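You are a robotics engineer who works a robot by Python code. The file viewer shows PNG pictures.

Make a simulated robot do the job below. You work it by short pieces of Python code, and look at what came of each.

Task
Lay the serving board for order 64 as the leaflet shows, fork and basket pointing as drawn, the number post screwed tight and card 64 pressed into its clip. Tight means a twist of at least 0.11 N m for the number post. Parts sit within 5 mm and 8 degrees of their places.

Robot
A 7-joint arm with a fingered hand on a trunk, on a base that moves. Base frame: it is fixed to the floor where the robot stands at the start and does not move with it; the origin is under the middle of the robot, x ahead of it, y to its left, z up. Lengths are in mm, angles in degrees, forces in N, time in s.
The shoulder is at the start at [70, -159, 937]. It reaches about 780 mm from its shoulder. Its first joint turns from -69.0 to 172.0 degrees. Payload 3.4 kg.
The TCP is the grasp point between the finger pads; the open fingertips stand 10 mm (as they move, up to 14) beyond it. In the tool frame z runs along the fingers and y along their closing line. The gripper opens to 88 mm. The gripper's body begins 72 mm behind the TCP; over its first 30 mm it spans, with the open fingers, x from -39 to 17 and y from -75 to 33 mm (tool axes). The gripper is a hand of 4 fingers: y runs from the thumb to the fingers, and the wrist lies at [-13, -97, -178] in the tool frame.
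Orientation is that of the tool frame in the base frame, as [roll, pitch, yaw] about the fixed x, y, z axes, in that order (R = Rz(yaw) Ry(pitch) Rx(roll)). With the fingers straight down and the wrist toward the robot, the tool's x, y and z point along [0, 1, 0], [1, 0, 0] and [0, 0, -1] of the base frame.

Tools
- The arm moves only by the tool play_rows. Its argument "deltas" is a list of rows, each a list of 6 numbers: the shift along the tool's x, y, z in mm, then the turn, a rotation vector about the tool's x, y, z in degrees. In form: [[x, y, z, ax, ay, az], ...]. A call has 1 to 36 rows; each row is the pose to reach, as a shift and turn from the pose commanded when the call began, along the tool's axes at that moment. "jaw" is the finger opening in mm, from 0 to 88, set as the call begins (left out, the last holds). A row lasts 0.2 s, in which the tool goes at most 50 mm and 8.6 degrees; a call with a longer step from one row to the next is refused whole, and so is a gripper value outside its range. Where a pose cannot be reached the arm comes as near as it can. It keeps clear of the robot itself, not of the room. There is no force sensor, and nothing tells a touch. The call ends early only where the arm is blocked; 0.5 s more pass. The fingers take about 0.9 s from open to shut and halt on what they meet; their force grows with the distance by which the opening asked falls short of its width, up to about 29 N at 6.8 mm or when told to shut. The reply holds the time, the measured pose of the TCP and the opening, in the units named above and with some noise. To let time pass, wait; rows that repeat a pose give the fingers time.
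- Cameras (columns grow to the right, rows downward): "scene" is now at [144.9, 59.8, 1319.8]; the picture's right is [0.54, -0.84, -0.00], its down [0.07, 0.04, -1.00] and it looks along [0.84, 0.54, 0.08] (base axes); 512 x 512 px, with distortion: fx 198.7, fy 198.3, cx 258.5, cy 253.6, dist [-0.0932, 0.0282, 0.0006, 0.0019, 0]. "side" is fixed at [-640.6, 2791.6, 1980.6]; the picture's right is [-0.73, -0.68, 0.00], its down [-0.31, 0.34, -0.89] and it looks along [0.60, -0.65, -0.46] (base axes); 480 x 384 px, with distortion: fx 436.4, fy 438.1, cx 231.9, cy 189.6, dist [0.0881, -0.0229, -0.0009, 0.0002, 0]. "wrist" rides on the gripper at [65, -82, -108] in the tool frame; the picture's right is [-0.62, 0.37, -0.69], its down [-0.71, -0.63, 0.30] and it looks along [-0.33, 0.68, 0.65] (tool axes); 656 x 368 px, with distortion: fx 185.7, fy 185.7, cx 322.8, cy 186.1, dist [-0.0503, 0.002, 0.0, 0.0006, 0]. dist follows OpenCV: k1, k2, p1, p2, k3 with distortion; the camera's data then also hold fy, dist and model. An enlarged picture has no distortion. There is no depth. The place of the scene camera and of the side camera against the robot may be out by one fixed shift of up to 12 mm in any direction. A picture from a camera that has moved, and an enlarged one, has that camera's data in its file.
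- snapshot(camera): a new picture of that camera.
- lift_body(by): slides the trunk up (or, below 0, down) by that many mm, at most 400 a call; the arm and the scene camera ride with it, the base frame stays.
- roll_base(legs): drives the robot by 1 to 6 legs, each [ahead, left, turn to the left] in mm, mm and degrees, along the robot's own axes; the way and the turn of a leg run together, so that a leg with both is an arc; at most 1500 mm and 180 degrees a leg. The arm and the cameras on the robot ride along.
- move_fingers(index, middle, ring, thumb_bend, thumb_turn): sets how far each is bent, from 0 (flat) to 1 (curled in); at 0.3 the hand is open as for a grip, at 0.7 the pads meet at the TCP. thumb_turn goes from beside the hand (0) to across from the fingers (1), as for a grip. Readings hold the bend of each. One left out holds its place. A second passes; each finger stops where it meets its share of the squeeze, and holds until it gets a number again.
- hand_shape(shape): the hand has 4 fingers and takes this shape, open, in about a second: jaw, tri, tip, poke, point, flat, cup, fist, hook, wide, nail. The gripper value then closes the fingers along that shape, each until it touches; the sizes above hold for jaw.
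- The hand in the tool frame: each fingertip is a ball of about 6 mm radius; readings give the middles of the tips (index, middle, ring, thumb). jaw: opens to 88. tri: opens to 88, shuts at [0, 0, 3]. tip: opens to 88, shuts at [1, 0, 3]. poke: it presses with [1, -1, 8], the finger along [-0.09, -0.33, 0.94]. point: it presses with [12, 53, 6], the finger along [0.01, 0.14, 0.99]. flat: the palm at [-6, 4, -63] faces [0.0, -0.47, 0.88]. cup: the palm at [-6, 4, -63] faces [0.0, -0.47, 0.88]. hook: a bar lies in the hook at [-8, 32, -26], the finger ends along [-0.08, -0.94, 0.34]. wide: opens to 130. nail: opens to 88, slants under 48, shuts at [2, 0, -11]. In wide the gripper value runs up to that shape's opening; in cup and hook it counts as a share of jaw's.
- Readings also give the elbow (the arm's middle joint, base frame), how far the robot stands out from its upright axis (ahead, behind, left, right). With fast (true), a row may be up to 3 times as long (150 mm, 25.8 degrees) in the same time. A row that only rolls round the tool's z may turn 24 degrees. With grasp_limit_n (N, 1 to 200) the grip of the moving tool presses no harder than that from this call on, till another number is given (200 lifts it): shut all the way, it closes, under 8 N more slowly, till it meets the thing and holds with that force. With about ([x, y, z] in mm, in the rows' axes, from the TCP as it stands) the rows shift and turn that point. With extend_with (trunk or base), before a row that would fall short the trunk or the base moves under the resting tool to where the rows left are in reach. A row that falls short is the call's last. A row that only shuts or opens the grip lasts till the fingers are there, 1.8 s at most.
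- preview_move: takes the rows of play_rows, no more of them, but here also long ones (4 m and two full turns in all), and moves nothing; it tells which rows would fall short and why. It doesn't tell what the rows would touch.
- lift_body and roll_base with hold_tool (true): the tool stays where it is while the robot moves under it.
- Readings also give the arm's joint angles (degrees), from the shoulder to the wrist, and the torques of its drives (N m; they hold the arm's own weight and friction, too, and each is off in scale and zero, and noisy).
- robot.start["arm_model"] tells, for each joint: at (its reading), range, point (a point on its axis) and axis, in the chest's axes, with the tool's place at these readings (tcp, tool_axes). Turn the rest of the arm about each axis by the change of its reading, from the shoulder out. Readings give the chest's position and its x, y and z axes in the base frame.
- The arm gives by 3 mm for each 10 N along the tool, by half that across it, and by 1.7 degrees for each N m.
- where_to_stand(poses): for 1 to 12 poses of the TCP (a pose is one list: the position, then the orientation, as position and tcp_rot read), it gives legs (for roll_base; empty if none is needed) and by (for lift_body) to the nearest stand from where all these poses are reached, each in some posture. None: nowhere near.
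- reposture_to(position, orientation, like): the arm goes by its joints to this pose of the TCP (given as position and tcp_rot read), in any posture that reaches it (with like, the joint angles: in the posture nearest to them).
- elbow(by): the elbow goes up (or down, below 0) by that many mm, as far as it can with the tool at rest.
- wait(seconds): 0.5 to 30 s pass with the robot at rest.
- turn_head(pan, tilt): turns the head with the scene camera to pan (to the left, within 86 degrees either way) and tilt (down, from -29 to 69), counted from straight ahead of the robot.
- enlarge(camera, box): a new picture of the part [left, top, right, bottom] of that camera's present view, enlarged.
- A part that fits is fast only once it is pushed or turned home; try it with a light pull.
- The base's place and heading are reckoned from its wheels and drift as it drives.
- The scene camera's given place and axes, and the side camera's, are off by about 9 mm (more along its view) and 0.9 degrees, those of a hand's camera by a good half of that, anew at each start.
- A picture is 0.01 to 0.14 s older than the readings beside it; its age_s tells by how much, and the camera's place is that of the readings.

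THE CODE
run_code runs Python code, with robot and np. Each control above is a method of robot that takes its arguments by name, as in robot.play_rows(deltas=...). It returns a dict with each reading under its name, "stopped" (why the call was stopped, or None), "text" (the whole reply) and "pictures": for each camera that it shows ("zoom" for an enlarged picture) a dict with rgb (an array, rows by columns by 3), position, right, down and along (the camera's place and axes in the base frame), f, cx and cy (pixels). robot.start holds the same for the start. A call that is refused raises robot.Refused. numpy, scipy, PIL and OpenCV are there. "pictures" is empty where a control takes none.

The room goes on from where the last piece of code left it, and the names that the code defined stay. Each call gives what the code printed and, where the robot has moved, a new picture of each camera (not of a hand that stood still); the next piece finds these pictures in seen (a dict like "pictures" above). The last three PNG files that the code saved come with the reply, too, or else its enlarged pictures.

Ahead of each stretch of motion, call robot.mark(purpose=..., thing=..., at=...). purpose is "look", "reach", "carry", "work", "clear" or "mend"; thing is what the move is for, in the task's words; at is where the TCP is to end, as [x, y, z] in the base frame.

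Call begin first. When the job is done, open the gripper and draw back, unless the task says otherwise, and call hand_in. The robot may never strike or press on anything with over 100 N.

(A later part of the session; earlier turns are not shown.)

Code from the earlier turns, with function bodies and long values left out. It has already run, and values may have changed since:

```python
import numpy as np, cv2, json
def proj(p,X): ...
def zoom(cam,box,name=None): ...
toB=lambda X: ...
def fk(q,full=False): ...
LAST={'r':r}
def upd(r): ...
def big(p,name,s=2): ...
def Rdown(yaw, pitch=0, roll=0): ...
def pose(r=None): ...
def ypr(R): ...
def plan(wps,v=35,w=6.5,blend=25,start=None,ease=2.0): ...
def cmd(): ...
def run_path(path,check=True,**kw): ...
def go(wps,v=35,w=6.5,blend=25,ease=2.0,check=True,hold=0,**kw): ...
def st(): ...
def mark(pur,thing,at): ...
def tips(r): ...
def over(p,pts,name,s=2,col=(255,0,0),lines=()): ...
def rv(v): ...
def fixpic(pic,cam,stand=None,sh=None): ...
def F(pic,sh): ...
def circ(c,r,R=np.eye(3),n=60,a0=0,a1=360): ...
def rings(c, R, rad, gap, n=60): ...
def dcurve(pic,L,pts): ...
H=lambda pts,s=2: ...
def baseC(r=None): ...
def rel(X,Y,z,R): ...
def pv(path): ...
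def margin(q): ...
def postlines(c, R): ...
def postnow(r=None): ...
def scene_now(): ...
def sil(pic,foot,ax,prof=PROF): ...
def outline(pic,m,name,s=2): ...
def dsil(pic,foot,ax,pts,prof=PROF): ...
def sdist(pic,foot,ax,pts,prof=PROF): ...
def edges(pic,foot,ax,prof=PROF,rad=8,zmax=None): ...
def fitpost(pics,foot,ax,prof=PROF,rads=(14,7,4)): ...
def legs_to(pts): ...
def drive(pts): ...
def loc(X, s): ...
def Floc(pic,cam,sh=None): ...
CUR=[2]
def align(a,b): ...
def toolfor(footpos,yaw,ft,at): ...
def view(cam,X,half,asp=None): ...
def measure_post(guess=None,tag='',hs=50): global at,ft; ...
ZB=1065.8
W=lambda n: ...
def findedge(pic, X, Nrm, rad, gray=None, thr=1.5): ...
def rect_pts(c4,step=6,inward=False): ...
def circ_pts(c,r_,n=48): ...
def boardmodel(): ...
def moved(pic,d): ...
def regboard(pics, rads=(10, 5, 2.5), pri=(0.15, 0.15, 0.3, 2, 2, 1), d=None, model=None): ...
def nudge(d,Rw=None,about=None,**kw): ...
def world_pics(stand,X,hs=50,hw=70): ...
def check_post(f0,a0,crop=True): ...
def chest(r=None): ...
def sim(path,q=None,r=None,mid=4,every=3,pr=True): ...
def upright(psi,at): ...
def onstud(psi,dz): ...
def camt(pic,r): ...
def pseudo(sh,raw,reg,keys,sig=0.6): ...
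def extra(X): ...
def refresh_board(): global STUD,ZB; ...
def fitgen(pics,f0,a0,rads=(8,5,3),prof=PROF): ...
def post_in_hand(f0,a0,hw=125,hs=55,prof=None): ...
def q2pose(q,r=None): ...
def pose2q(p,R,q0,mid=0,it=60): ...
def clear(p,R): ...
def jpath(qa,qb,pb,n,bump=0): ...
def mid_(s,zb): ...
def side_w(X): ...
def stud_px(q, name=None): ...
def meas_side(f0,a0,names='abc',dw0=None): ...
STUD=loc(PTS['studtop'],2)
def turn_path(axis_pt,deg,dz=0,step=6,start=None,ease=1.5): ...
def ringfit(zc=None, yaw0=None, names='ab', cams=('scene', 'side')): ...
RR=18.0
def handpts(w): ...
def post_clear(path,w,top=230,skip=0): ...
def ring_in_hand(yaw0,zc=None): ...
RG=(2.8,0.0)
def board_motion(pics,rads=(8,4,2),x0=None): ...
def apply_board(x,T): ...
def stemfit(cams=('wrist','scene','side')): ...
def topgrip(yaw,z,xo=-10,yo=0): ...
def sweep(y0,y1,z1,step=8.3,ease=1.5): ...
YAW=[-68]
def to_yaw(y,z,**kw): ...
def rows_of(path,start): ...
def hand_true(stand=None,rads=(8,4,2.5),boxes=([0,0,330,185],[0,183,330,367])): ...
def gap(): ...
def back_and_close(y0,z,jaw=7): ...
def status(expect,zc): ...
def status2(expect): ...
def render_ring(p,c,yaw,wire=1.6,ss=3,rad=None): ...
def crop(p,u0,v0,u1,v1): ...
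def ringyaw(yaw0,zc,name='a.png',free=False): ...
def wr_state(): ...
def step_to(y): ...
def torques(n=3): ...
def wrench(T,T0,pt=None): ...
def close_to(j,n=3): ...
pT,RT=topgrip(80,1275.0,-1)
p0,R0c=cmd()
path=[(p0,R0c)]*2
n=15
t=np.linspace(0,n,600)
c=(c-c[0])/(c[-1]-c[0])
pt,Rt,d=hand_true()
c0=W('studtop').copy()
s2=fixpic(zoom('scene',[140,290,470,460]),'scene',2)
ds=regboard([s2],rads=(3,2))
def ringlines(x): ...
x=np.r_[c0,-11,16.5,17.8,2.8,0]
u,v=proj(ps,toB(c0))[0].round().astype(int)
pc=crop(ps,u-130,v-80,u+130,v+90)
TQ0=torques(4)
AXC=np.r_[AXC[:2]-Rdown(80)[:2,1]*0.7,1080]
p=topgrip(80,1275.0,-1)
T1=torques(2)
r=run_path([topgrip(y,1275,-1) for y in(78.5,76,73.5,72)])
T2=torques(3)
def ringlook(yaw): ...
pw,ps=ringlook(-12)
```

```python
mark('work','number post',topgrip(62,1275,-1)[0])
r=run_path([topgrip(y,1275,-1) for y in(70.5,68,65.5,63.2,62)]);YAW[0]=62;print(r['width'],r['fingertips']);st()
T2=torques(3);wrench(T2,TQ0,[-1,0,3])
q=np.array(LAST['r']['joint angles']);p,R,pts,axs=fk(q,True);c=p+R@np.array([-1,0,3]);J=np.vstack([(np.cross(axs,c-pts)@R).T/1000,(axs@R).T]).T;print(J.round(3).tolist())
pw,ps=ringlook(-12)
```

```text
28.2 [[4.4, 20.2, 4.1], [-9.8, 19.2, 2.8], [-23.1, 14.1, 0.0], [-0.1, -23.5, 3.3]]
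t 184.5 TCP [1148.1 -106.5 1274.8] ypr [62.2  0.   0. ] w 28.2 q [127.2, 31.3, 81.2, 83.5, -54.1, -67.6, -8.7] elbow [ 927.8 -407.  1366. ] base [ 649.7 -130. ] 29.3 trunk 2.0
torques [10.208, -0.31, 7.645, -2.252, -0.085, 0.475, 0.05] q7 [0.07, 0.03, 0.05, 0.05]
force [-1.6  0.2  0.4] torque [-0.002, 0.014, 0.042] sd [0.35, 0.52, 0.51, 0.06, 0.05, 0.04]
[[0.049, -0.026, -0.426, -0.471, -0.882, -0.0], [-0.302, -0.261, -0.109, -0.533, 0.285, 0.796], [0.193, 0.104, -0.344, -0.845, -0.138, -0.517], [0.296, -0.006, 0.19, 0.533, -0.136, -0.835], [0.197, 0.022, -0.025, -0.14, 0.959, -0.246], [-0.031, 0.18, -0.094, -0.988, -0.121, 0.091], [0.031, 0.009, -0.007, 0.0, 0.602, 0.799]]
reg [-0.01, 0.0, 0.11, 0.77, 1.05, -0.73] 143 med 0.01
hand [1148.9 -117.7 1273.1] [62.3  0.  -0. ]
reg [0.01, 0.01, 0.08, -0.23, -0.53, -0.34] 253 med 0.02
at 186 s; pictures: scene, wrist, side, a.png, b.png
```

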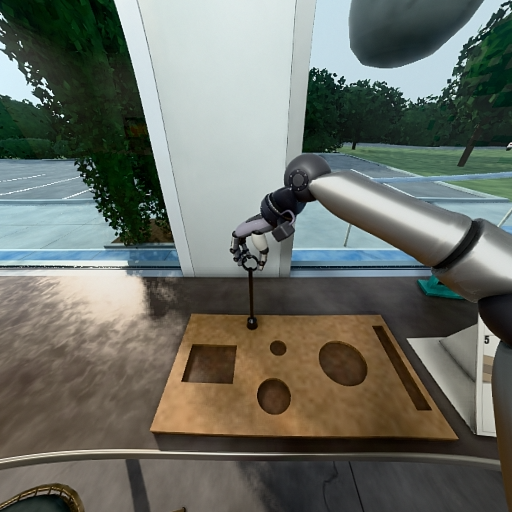

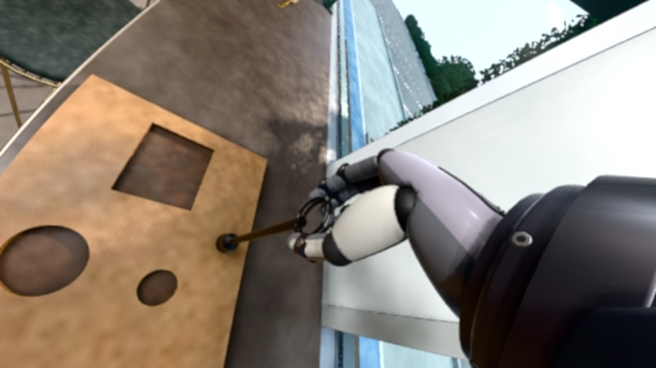

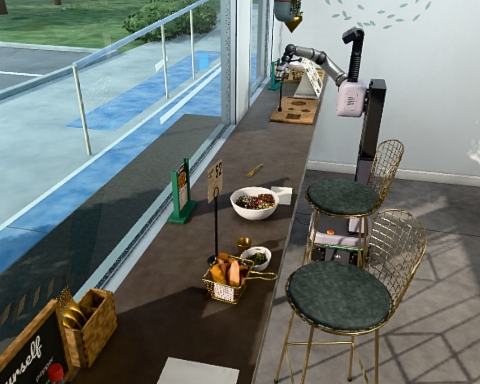

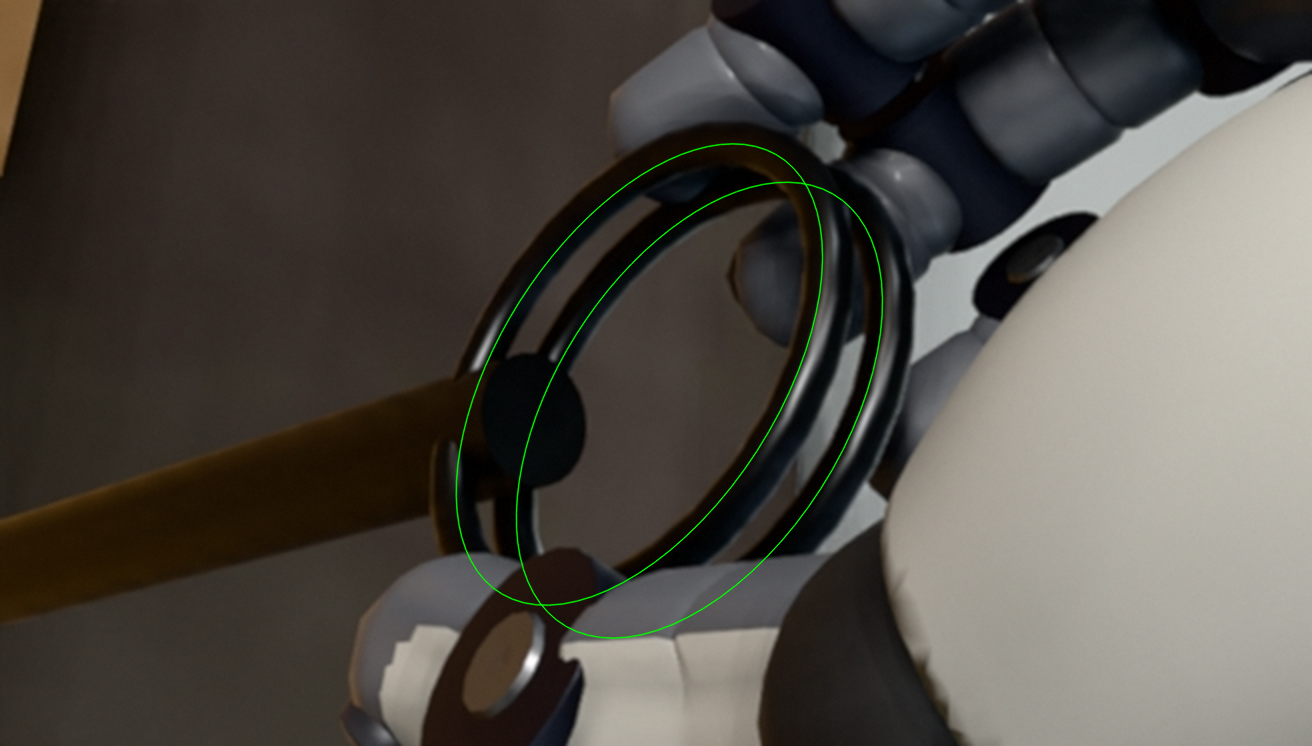

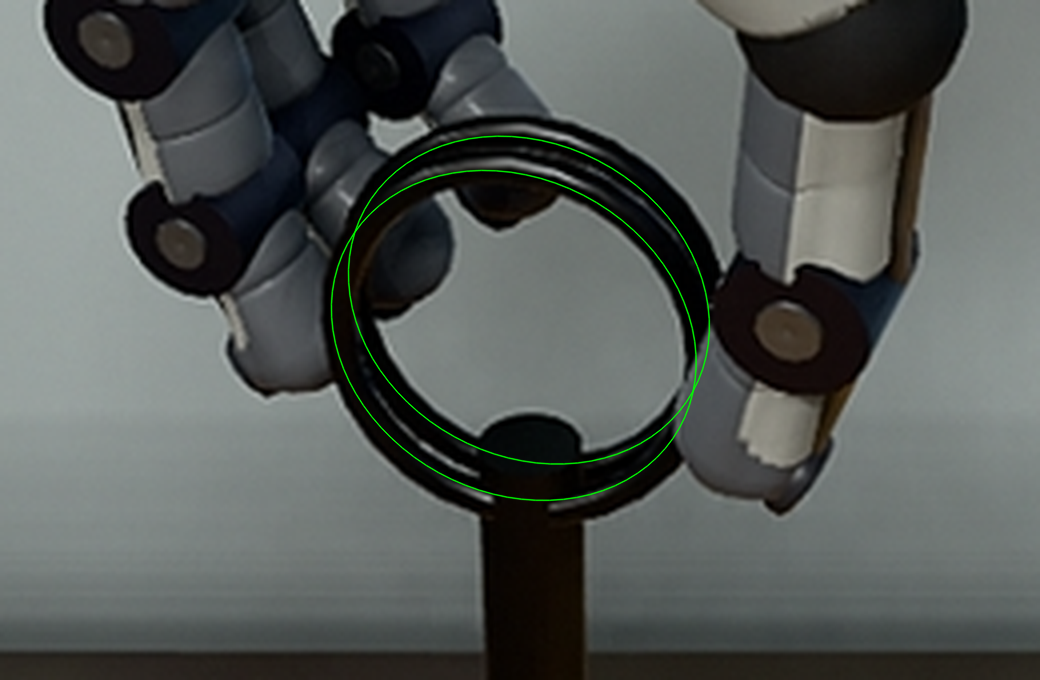

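```python
mark('work','number post',topgrip(81,1275,-1)[0])
r=run_path(sweep(62,81,1275) if False else [topgrip(y,1275,-1) for y in(65,71.5,78,81)]);YAW[0]=81
print(r['width'],r['fingertips'],r['joint torques'])
r=upd(robot.play_rows(deltas=[[0,0,0,0,0,0]],jaw=0,grasp_limit_n=15));print(r['width'],r['fingertips']);st()
T1=torques(2);wrench(T1,TQ0,[-1,0,3])
pw,ps=ringlook(-12)
```

```text
30.8 [[4.9, 20.7, 4.8], [-9.8, 19.2, 2.8], [-23.1, 14.1, 0.0], [0.1, -24.0, 1.6]] [10.99, -0.8, 7.88, -1.9, 0.2, 0.33, 0.1]
26.0 [[5.9, 19.3, 3.6], [-9.1, 16.2, 1.7], [-24.0, 11.7, 0.5], [-0.1, -19.6, 2.1]]
t 188.3 TCP [1146.6 -106.  1273.9] ypr [80.9  0.   0.1] w 26.0 q [121.7, 28.4, 86.1, 74.6, -46.6, -76.0, -30.7] elbow [ 945.7 -395.1 1350.7] base [ 649.7 -130. ] 29.3 trunk 2.0
torques [11.77, -1.523, 9.737, -1.953, 0.53, 1.563, 0.12] q7 [0.1, 0.09, 0.17]
force [-1.1  4.8 -2.9] torque [0.0, -0.024, 0.053] sd [0.38, 0.46, 0.51, 0.06, 0.06, 0.04]
reg [-0.01, 0.01, -0.1, 0.58, -3.59, -0.78] 143 med 0.22
hand [1146.9 -125.  1272.4] [80.7 -0.   0. ]
reg [-0.01, 0.02, -0.1, -0.29, -3.79, -0.26] 253 med 0.11
at 189 s; pictures: scene, wrist, side, a.png, b.png
```

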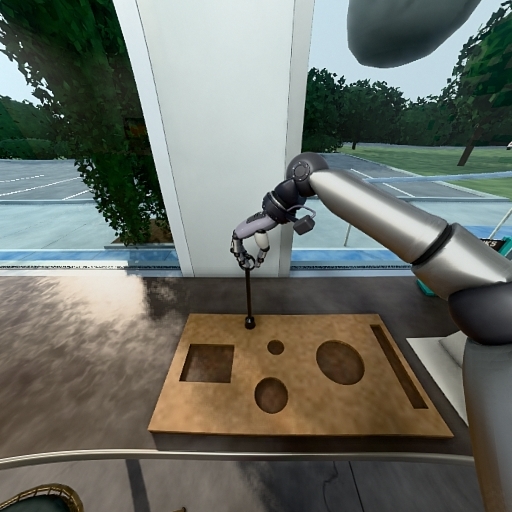

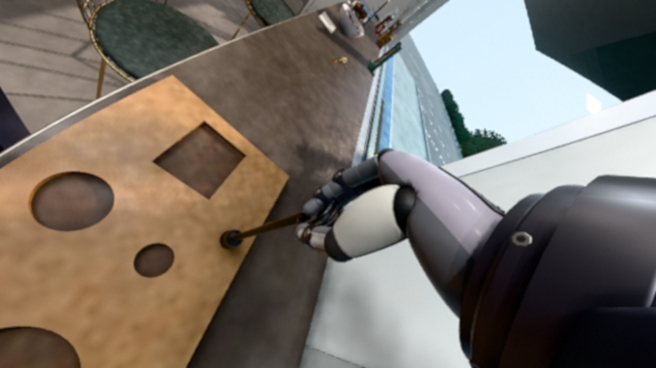

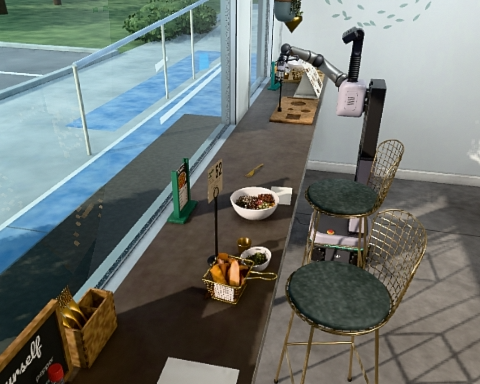

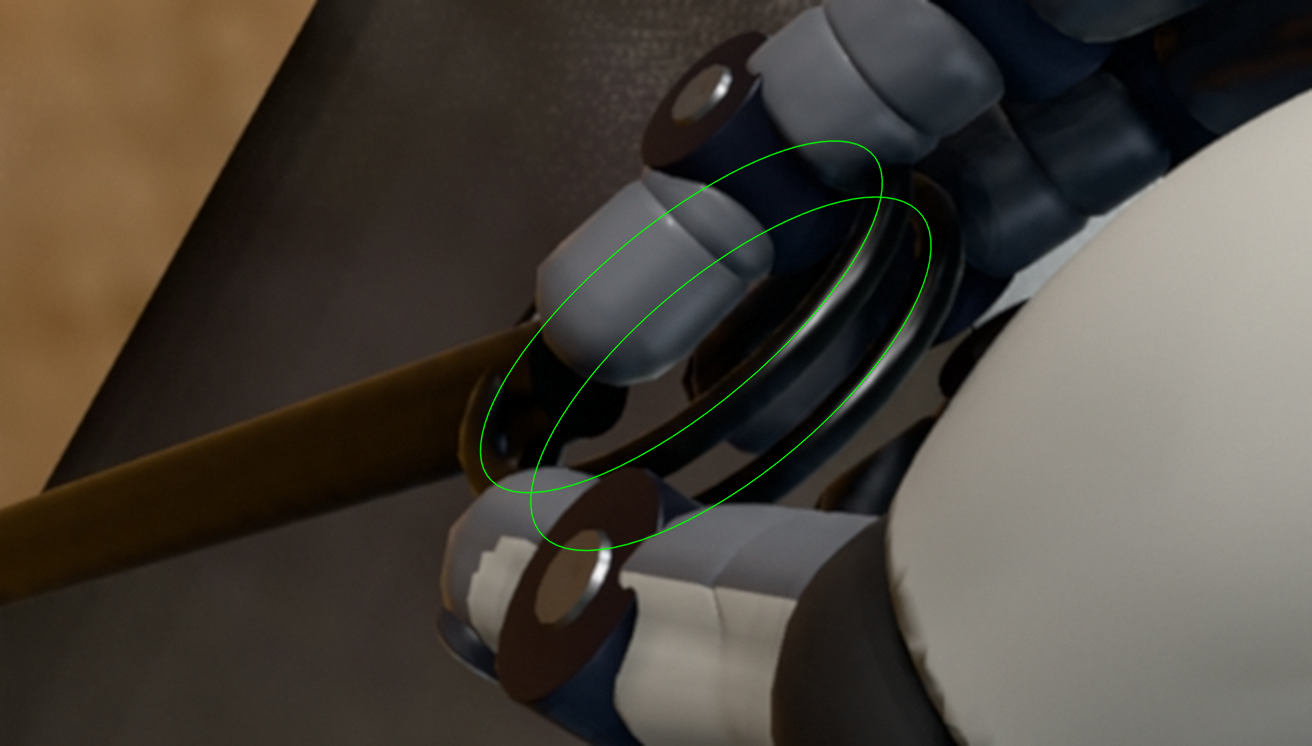

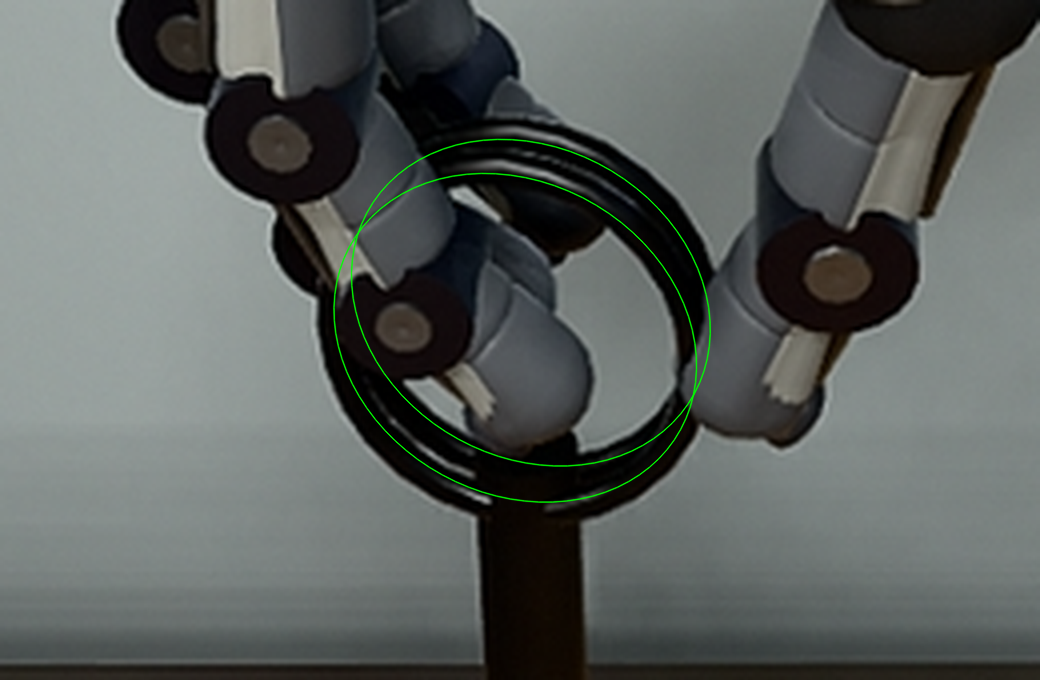

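```python
print(LAST['r']['fingertips'],LAST['r']['bend'])
D0=np.array([0.01,0.01,0.08,-0.2,-0.53,-0.3])
s2=moved(fixpic(zoom('scene',[140,290,470,460]),'scene',2),D0)
x,T=board_motion([s2]);print(T(x,W('studtop')[None])[0]-W('studtop'))
q0=LAST['r']['joint angles']
o=sim([topgrip(y,1276,-11.5) for y in np.linspace(81,112,6)],every=5)
```

```text
[[4.6, 5.3, 0.6], [-9.6, 11.7, 2.2], [-23.1, 8.3, -0.3], [-0.2, -13.7, 2.0]] [0.71, 0.66, 0.68, 0.61, 1.0]
board moved [2.05, 3.65, 0.19, 0.0] med 0.01 248
[1.7 4.  0. ]
0 [123.  30.  86.  77. -46. -75. -29.] 0.0 el [ 941. -403. 1353.] wr [1133. -205. 1454.]
5 [117.  20.  90.  58. -38. -96. -62.] 0.0 el [ 965. -358. 1340.] wr [1185. -199. 1454.]
at 189 s; pictures: 636_zoom.png
```

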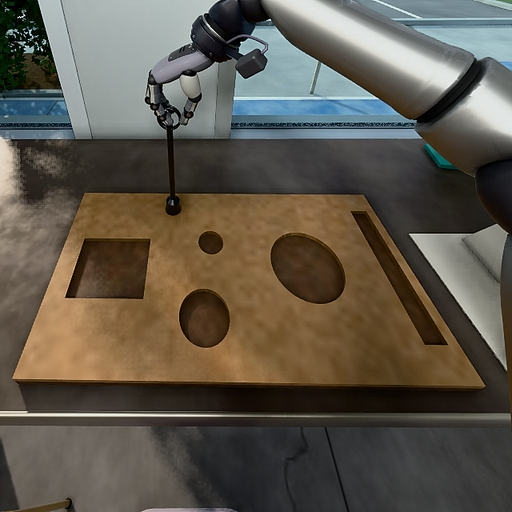

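```python
apply_board(x,T);c0=W('studtop').copy();c0[2]=ZB+204.3
pc=cmd()
AXC=AXC+[1.7,3.6,0]
pT=topgrip(110,1276,-11.5);mark('mend','number post',pT[0])
path=[pc]*3+plan([pT],v=8,w=7,start=pc,ease=1.5)
r=run_path(path,jaw=54,grasp_limit_n=200);YAW[0]=110;st();print(r['fingertips'],r['bend'])
TQ0=torques(3)
pw,ps=ringlook(-12)
pt,Rt,d=hand_true();print('ring in tool',(c0-pt)@Rt)
s2=moved(fixpic(zoom('scene',[140,290,470,460]),'scene',2),D0);x,T=board_motion([s2])
```

```text
t 192.5 TCP [1142.2 -106.4 1274.6] ypr [109.2  -0.   -0.2] w 53.7 q [116.1, 19.8, 92.7, 58.5, -40.6, -94.5, -58.5] elbow [ 966.9 -356.  1340.8] base [ 649.8 -129.9] 29.3 trunk 2.0
[[4.1, 35.8, 2.8], [-9.4, 29.6, 2.7], [-23.1, 32.2, -0.2], [0.3, -33.0, 2.2]] [0.43, 0.49, 0.46, 0.46, 0.99]
torques [11.233, -1.43, 6.9, -0.13, 0.935, -1.102, 0.023] q7 [0.02, 0.05, 0.0, 0.02]
reg [-0.01, -3.21, -0.36, -12.58, -3.53, 8.02] 154 med 0.99
hand [1137.5 -120.  1283.1] [108.7   2.3  -2.3]
reg [0.31, -1.08, -0.26, -11.9, -0.71, -3.03] 217 med 0.73
reg [-0.6, -2.55, -0.37, -7.36, 0.28, 7.86] 163 med 1.06
ring in tool [-9.6  2.   8.9]
board moved [-8.45, 14.77, 3.09, -0.34] med 0.21 246
at 194 s; pictures: scene, wrist, side, a.png, b.png
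```

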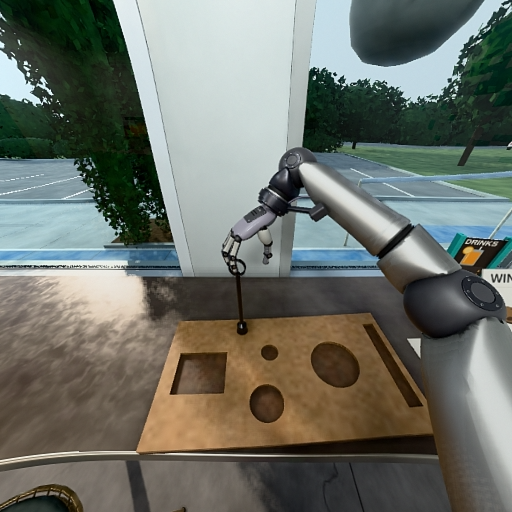

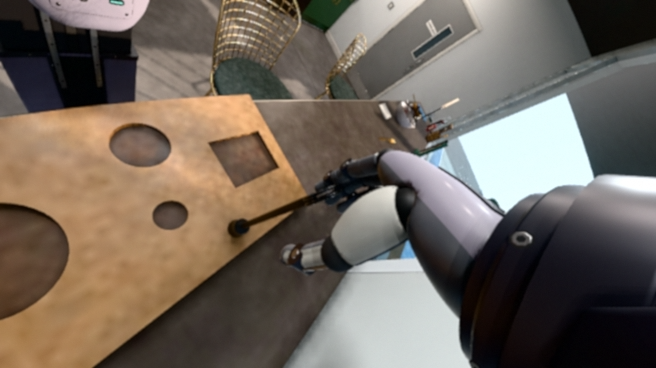

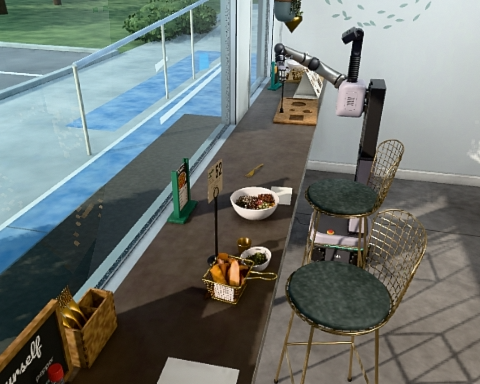

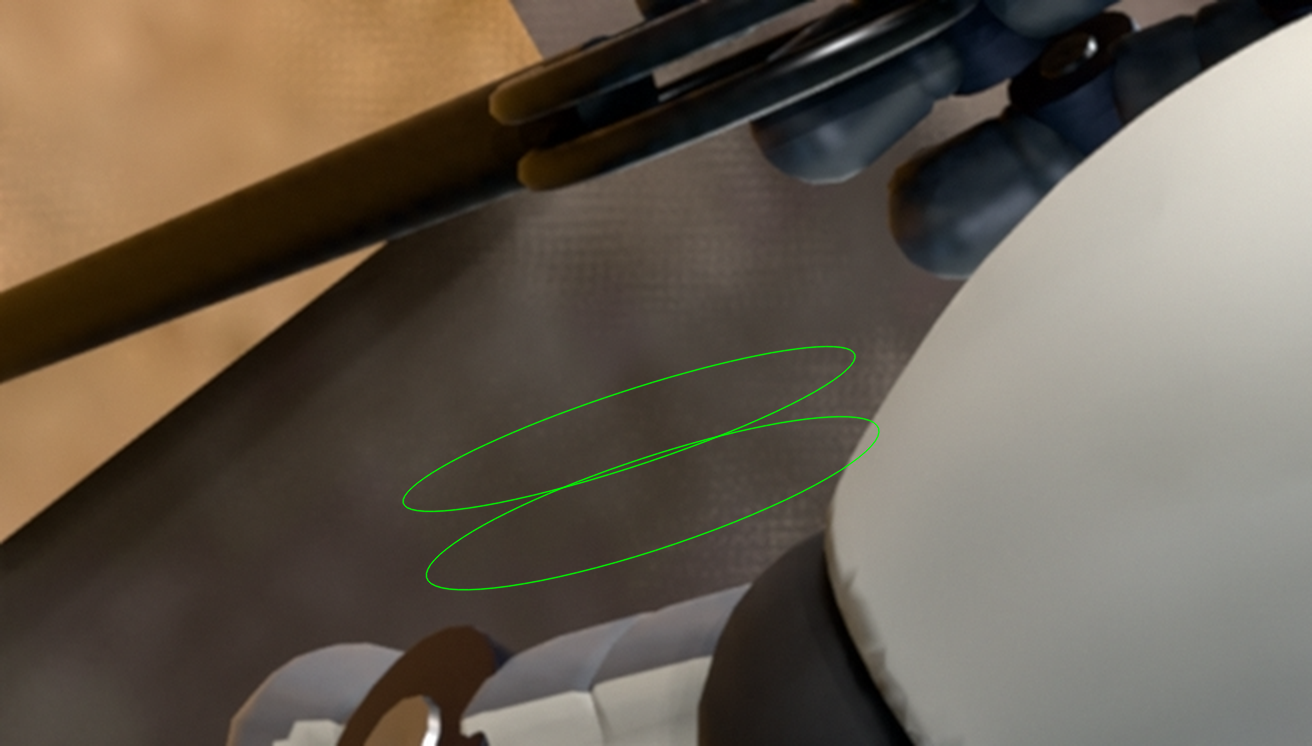

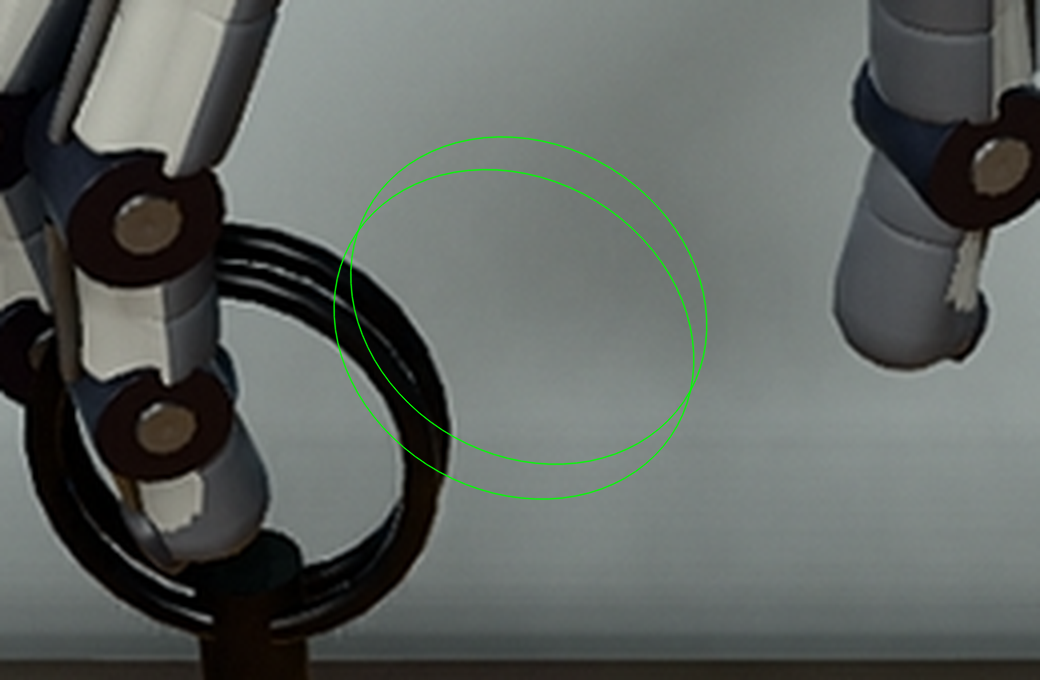

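```python
s2=moved(fixpic(zoom('scene',[125,290,470,470]),'scene',2),D0)
x,T=board_motion([s2],rads=(16,10,6,4,2),x0=np.array([-10,17,4.,0]))
X,N=boardmodel();over(s2,toB(T(x,X)),'a.png')
print('stud moves',T(x,W('studtop')[None])[0]-W('studtop'))
for k in('bNL','bNR','bFL','bFR'): print(k,T(x,W(k)[None])[0])
big(zoom('wrist',[270,155,390,223]),'b.png')
big(view('side',loc(toB(c0),2),40),'c.png')
```

```text
board moved [-9.67, 14.78, 3.52, 0.01] med 0.01 248
stud moves [-16.4  21.1   0. ]
bNL [ 890.5   70.6 1069. ]
bNR [ 916. -471. 1069.]
bFL [1161.4   84.  1069. ]
bFR [1187.2 -458.7 1069. ]
at 194 s; pictures: a.png, b.png, c.png
```

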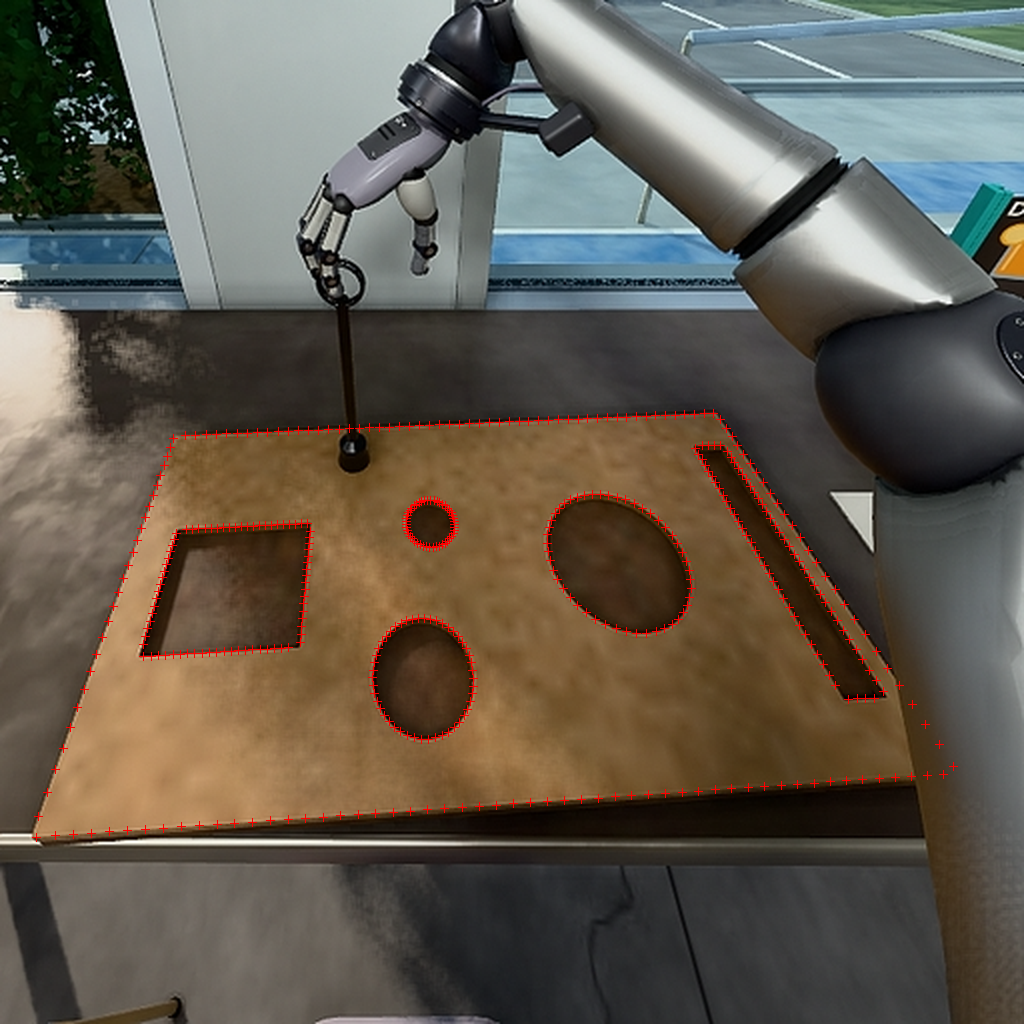

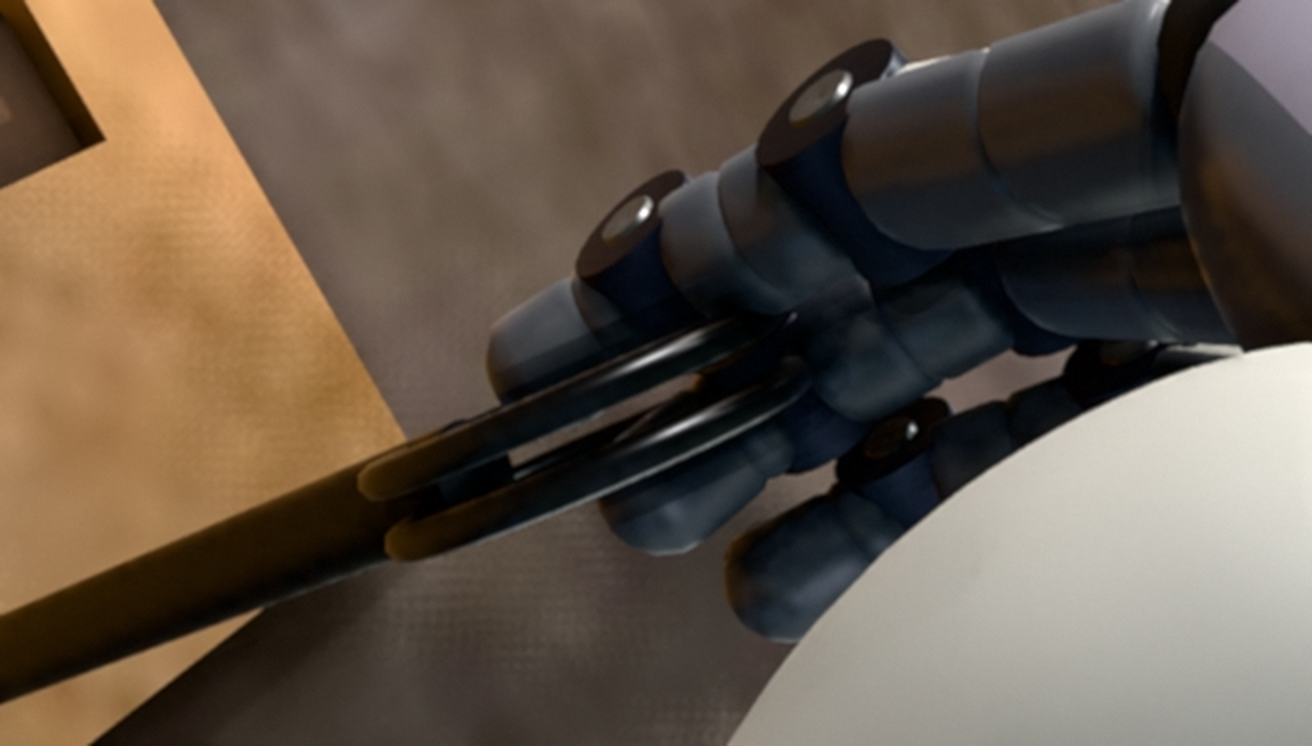

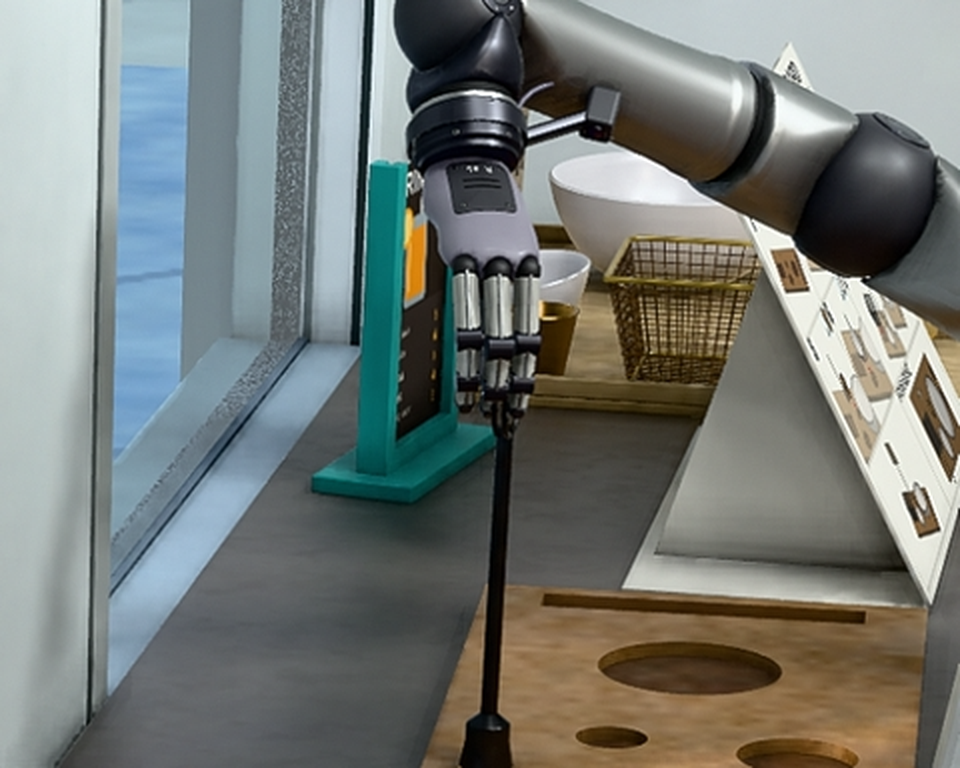

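```python
apply_board(x,T)
pc=cmd();tgt=pc[0]+[10,-27,0];mark('mend','serving board',tgt)
r=go([(tgt,pc[1])],v=6,ease=2);print(r['fingertips'])
s2=moved(fixpic(zoom('scene',[125,290,470,470]),'scene',2),D0)
x,T=board_motion([s2],rads=(16,10,6,4,2),x0=np.array([4,-19,-3.,0]));print('stud moves',T(x,W('studtop')[None])[0]-W('studtop'))
X,N=boardmodel();over(s2,toB(T(x,X)),'a.png')
big(zoom('wrist',[270,155,390,223]),'b.png')
```

```text
t 196.1 TCP [1148.6 -129.8 1275.8] ypr [109.8   0.3  -0.1] w 54.3 q [116.1, 21.2, 92.0, 56.1, -40.6, -97.4, -61.9] elbow [ 966.3 -363.  1334.7] base [ 649.7 -130. ] 29.3 trunk 2.0
[[5.5, 31.9, 3.6], [-9.7, 34.2, 3.3], [-23.1, 32.2, -0.2], [0.2, -34.2, 1.4]]
board moved [2.75, -15.61, -1.16, 0.01] med 0.0 247
stud moves [  5.  -17.7   0. ]
at 196 s; pictures: scene, wrist, side, a.png, b.png
```

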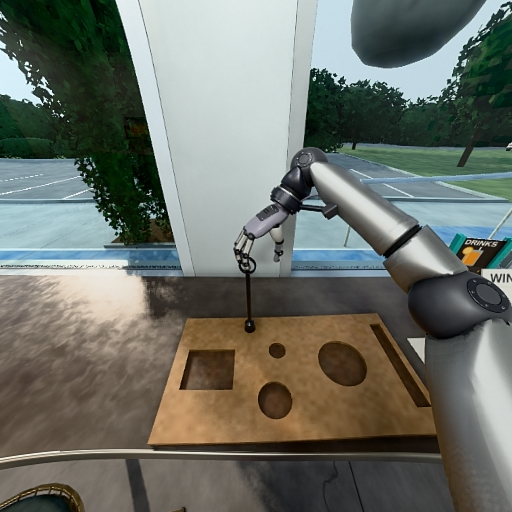

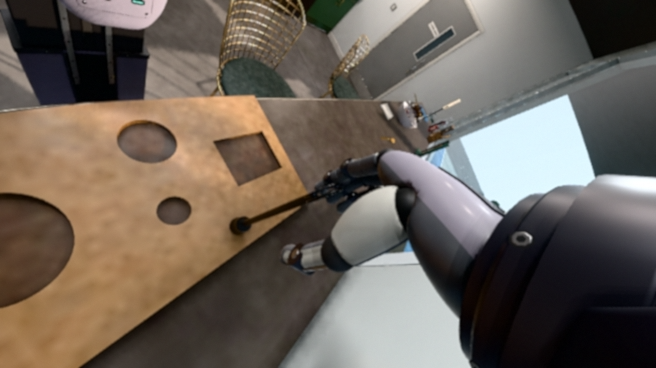

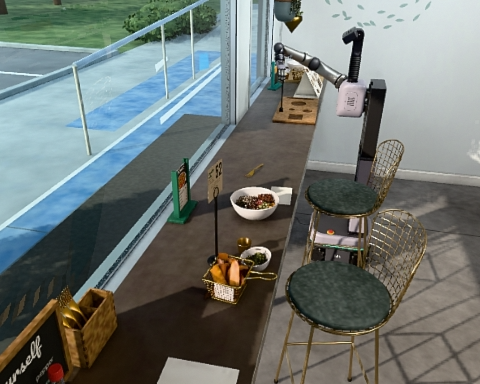

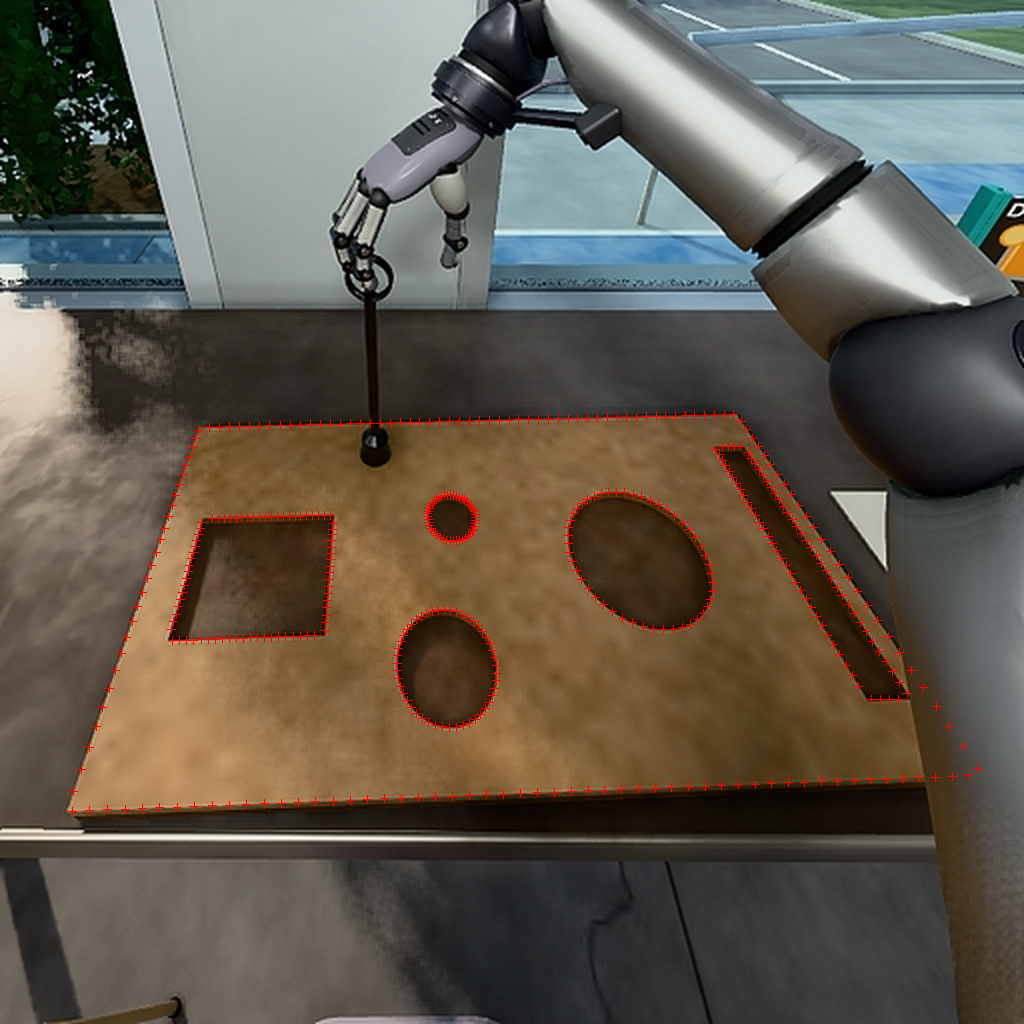

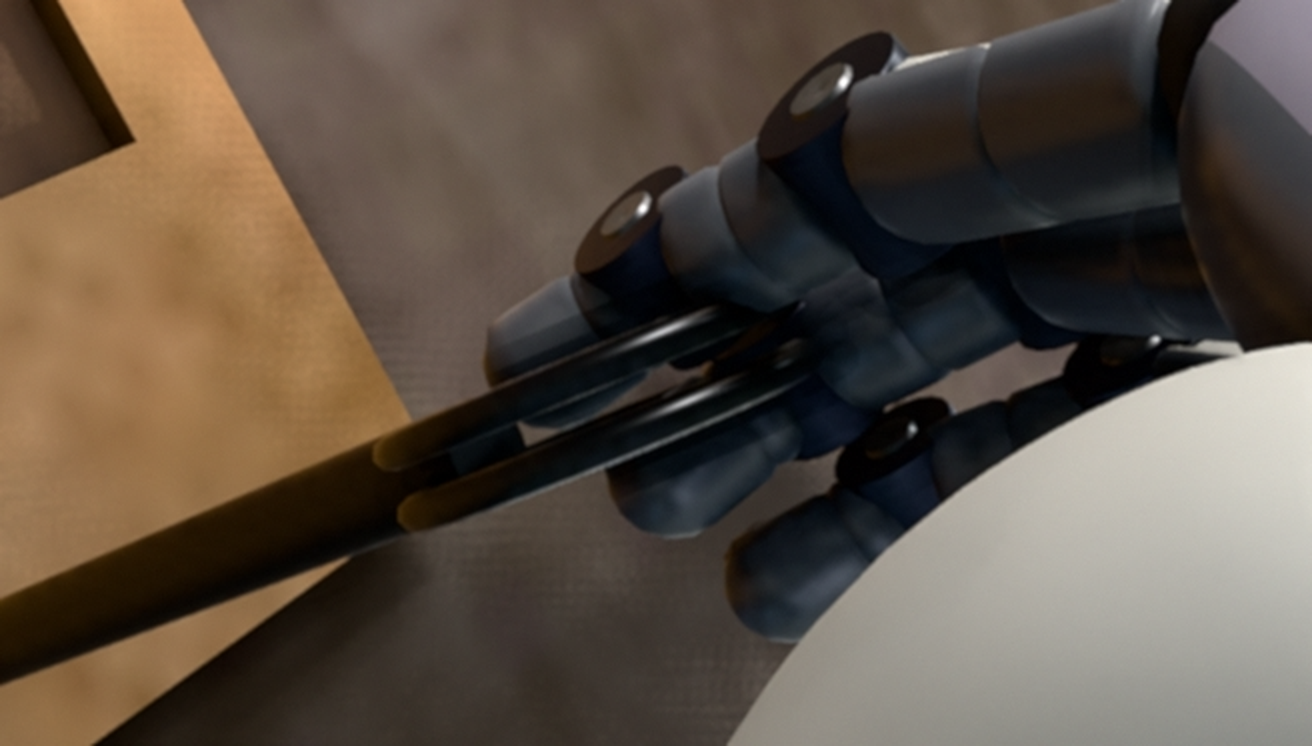

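```python
apply_board(x,T)
mark('mend','number post',cmd()[0])
r=upd(robot.move_fingers(index=0.2,middle=0.66));print(r['fingertips'],r['bend']);st()
s2=moved(fixpic(zoom('scene',[125,290,470,470]),'scene',2),D0)
x,T=board_motion([s2],rads=(16,10,6,4,2));print('stud moves',T(x,W('studtop')[None])[0]-W('studtop'))
apply_board(x,T);c0=W('studtop').copy();c0[2]=ZB+204.3
pw,ps=ringlook(-11);pt,Rt,d=hand_true();print('ring in tool',(c0-pt)@Rt, 'true-cmd',pt-cmd()[0])
```

```text
[[8.5, 59.4, -2.4], [-8.9, 5.9, -0.3], [-23.1, 32.2, -0.2], [0.1, -32.3, 2.3]] [0.21, 0.71, 0.46, 0.45, 0.99]
t 197.8 TCP [1149.8 -134.4 1275.5] ypr [110.    0.2   0. ] w 78.4 q [115.9, 21.3, 92.0, 56.0, -40.5, -97.8, -62.1] elbow [ 967.5 -362.  1334.2] base [ 649.7 -130. ] 29.3 trunk 2.0
board moved [0.13, -0.29, -0.04, 0.0] med 0.01 248
stud moves [ 0.2 -0.4  0. ]
reg [0.1, -0.01, 0.07, 1.29, -0.47, -1.13] 202 med 0.22
hand [1151.  -146.3 1274.2] [109.9   0.1  -0.1]
reg [-0.01, 0.03, 0.08, 0.17, -0.24, -0.14] 253 med 0.01
reg [0.1, -0.02, 0.07, 1.29, -0.44, -1.13] 202 med 0.24
ring in tool [-1.2 36.2  0.9] true-cmd [ 2.9 -9.8 -1.8]
at 198 s; pictures: scene, wrist, side, a.png, b.png
```

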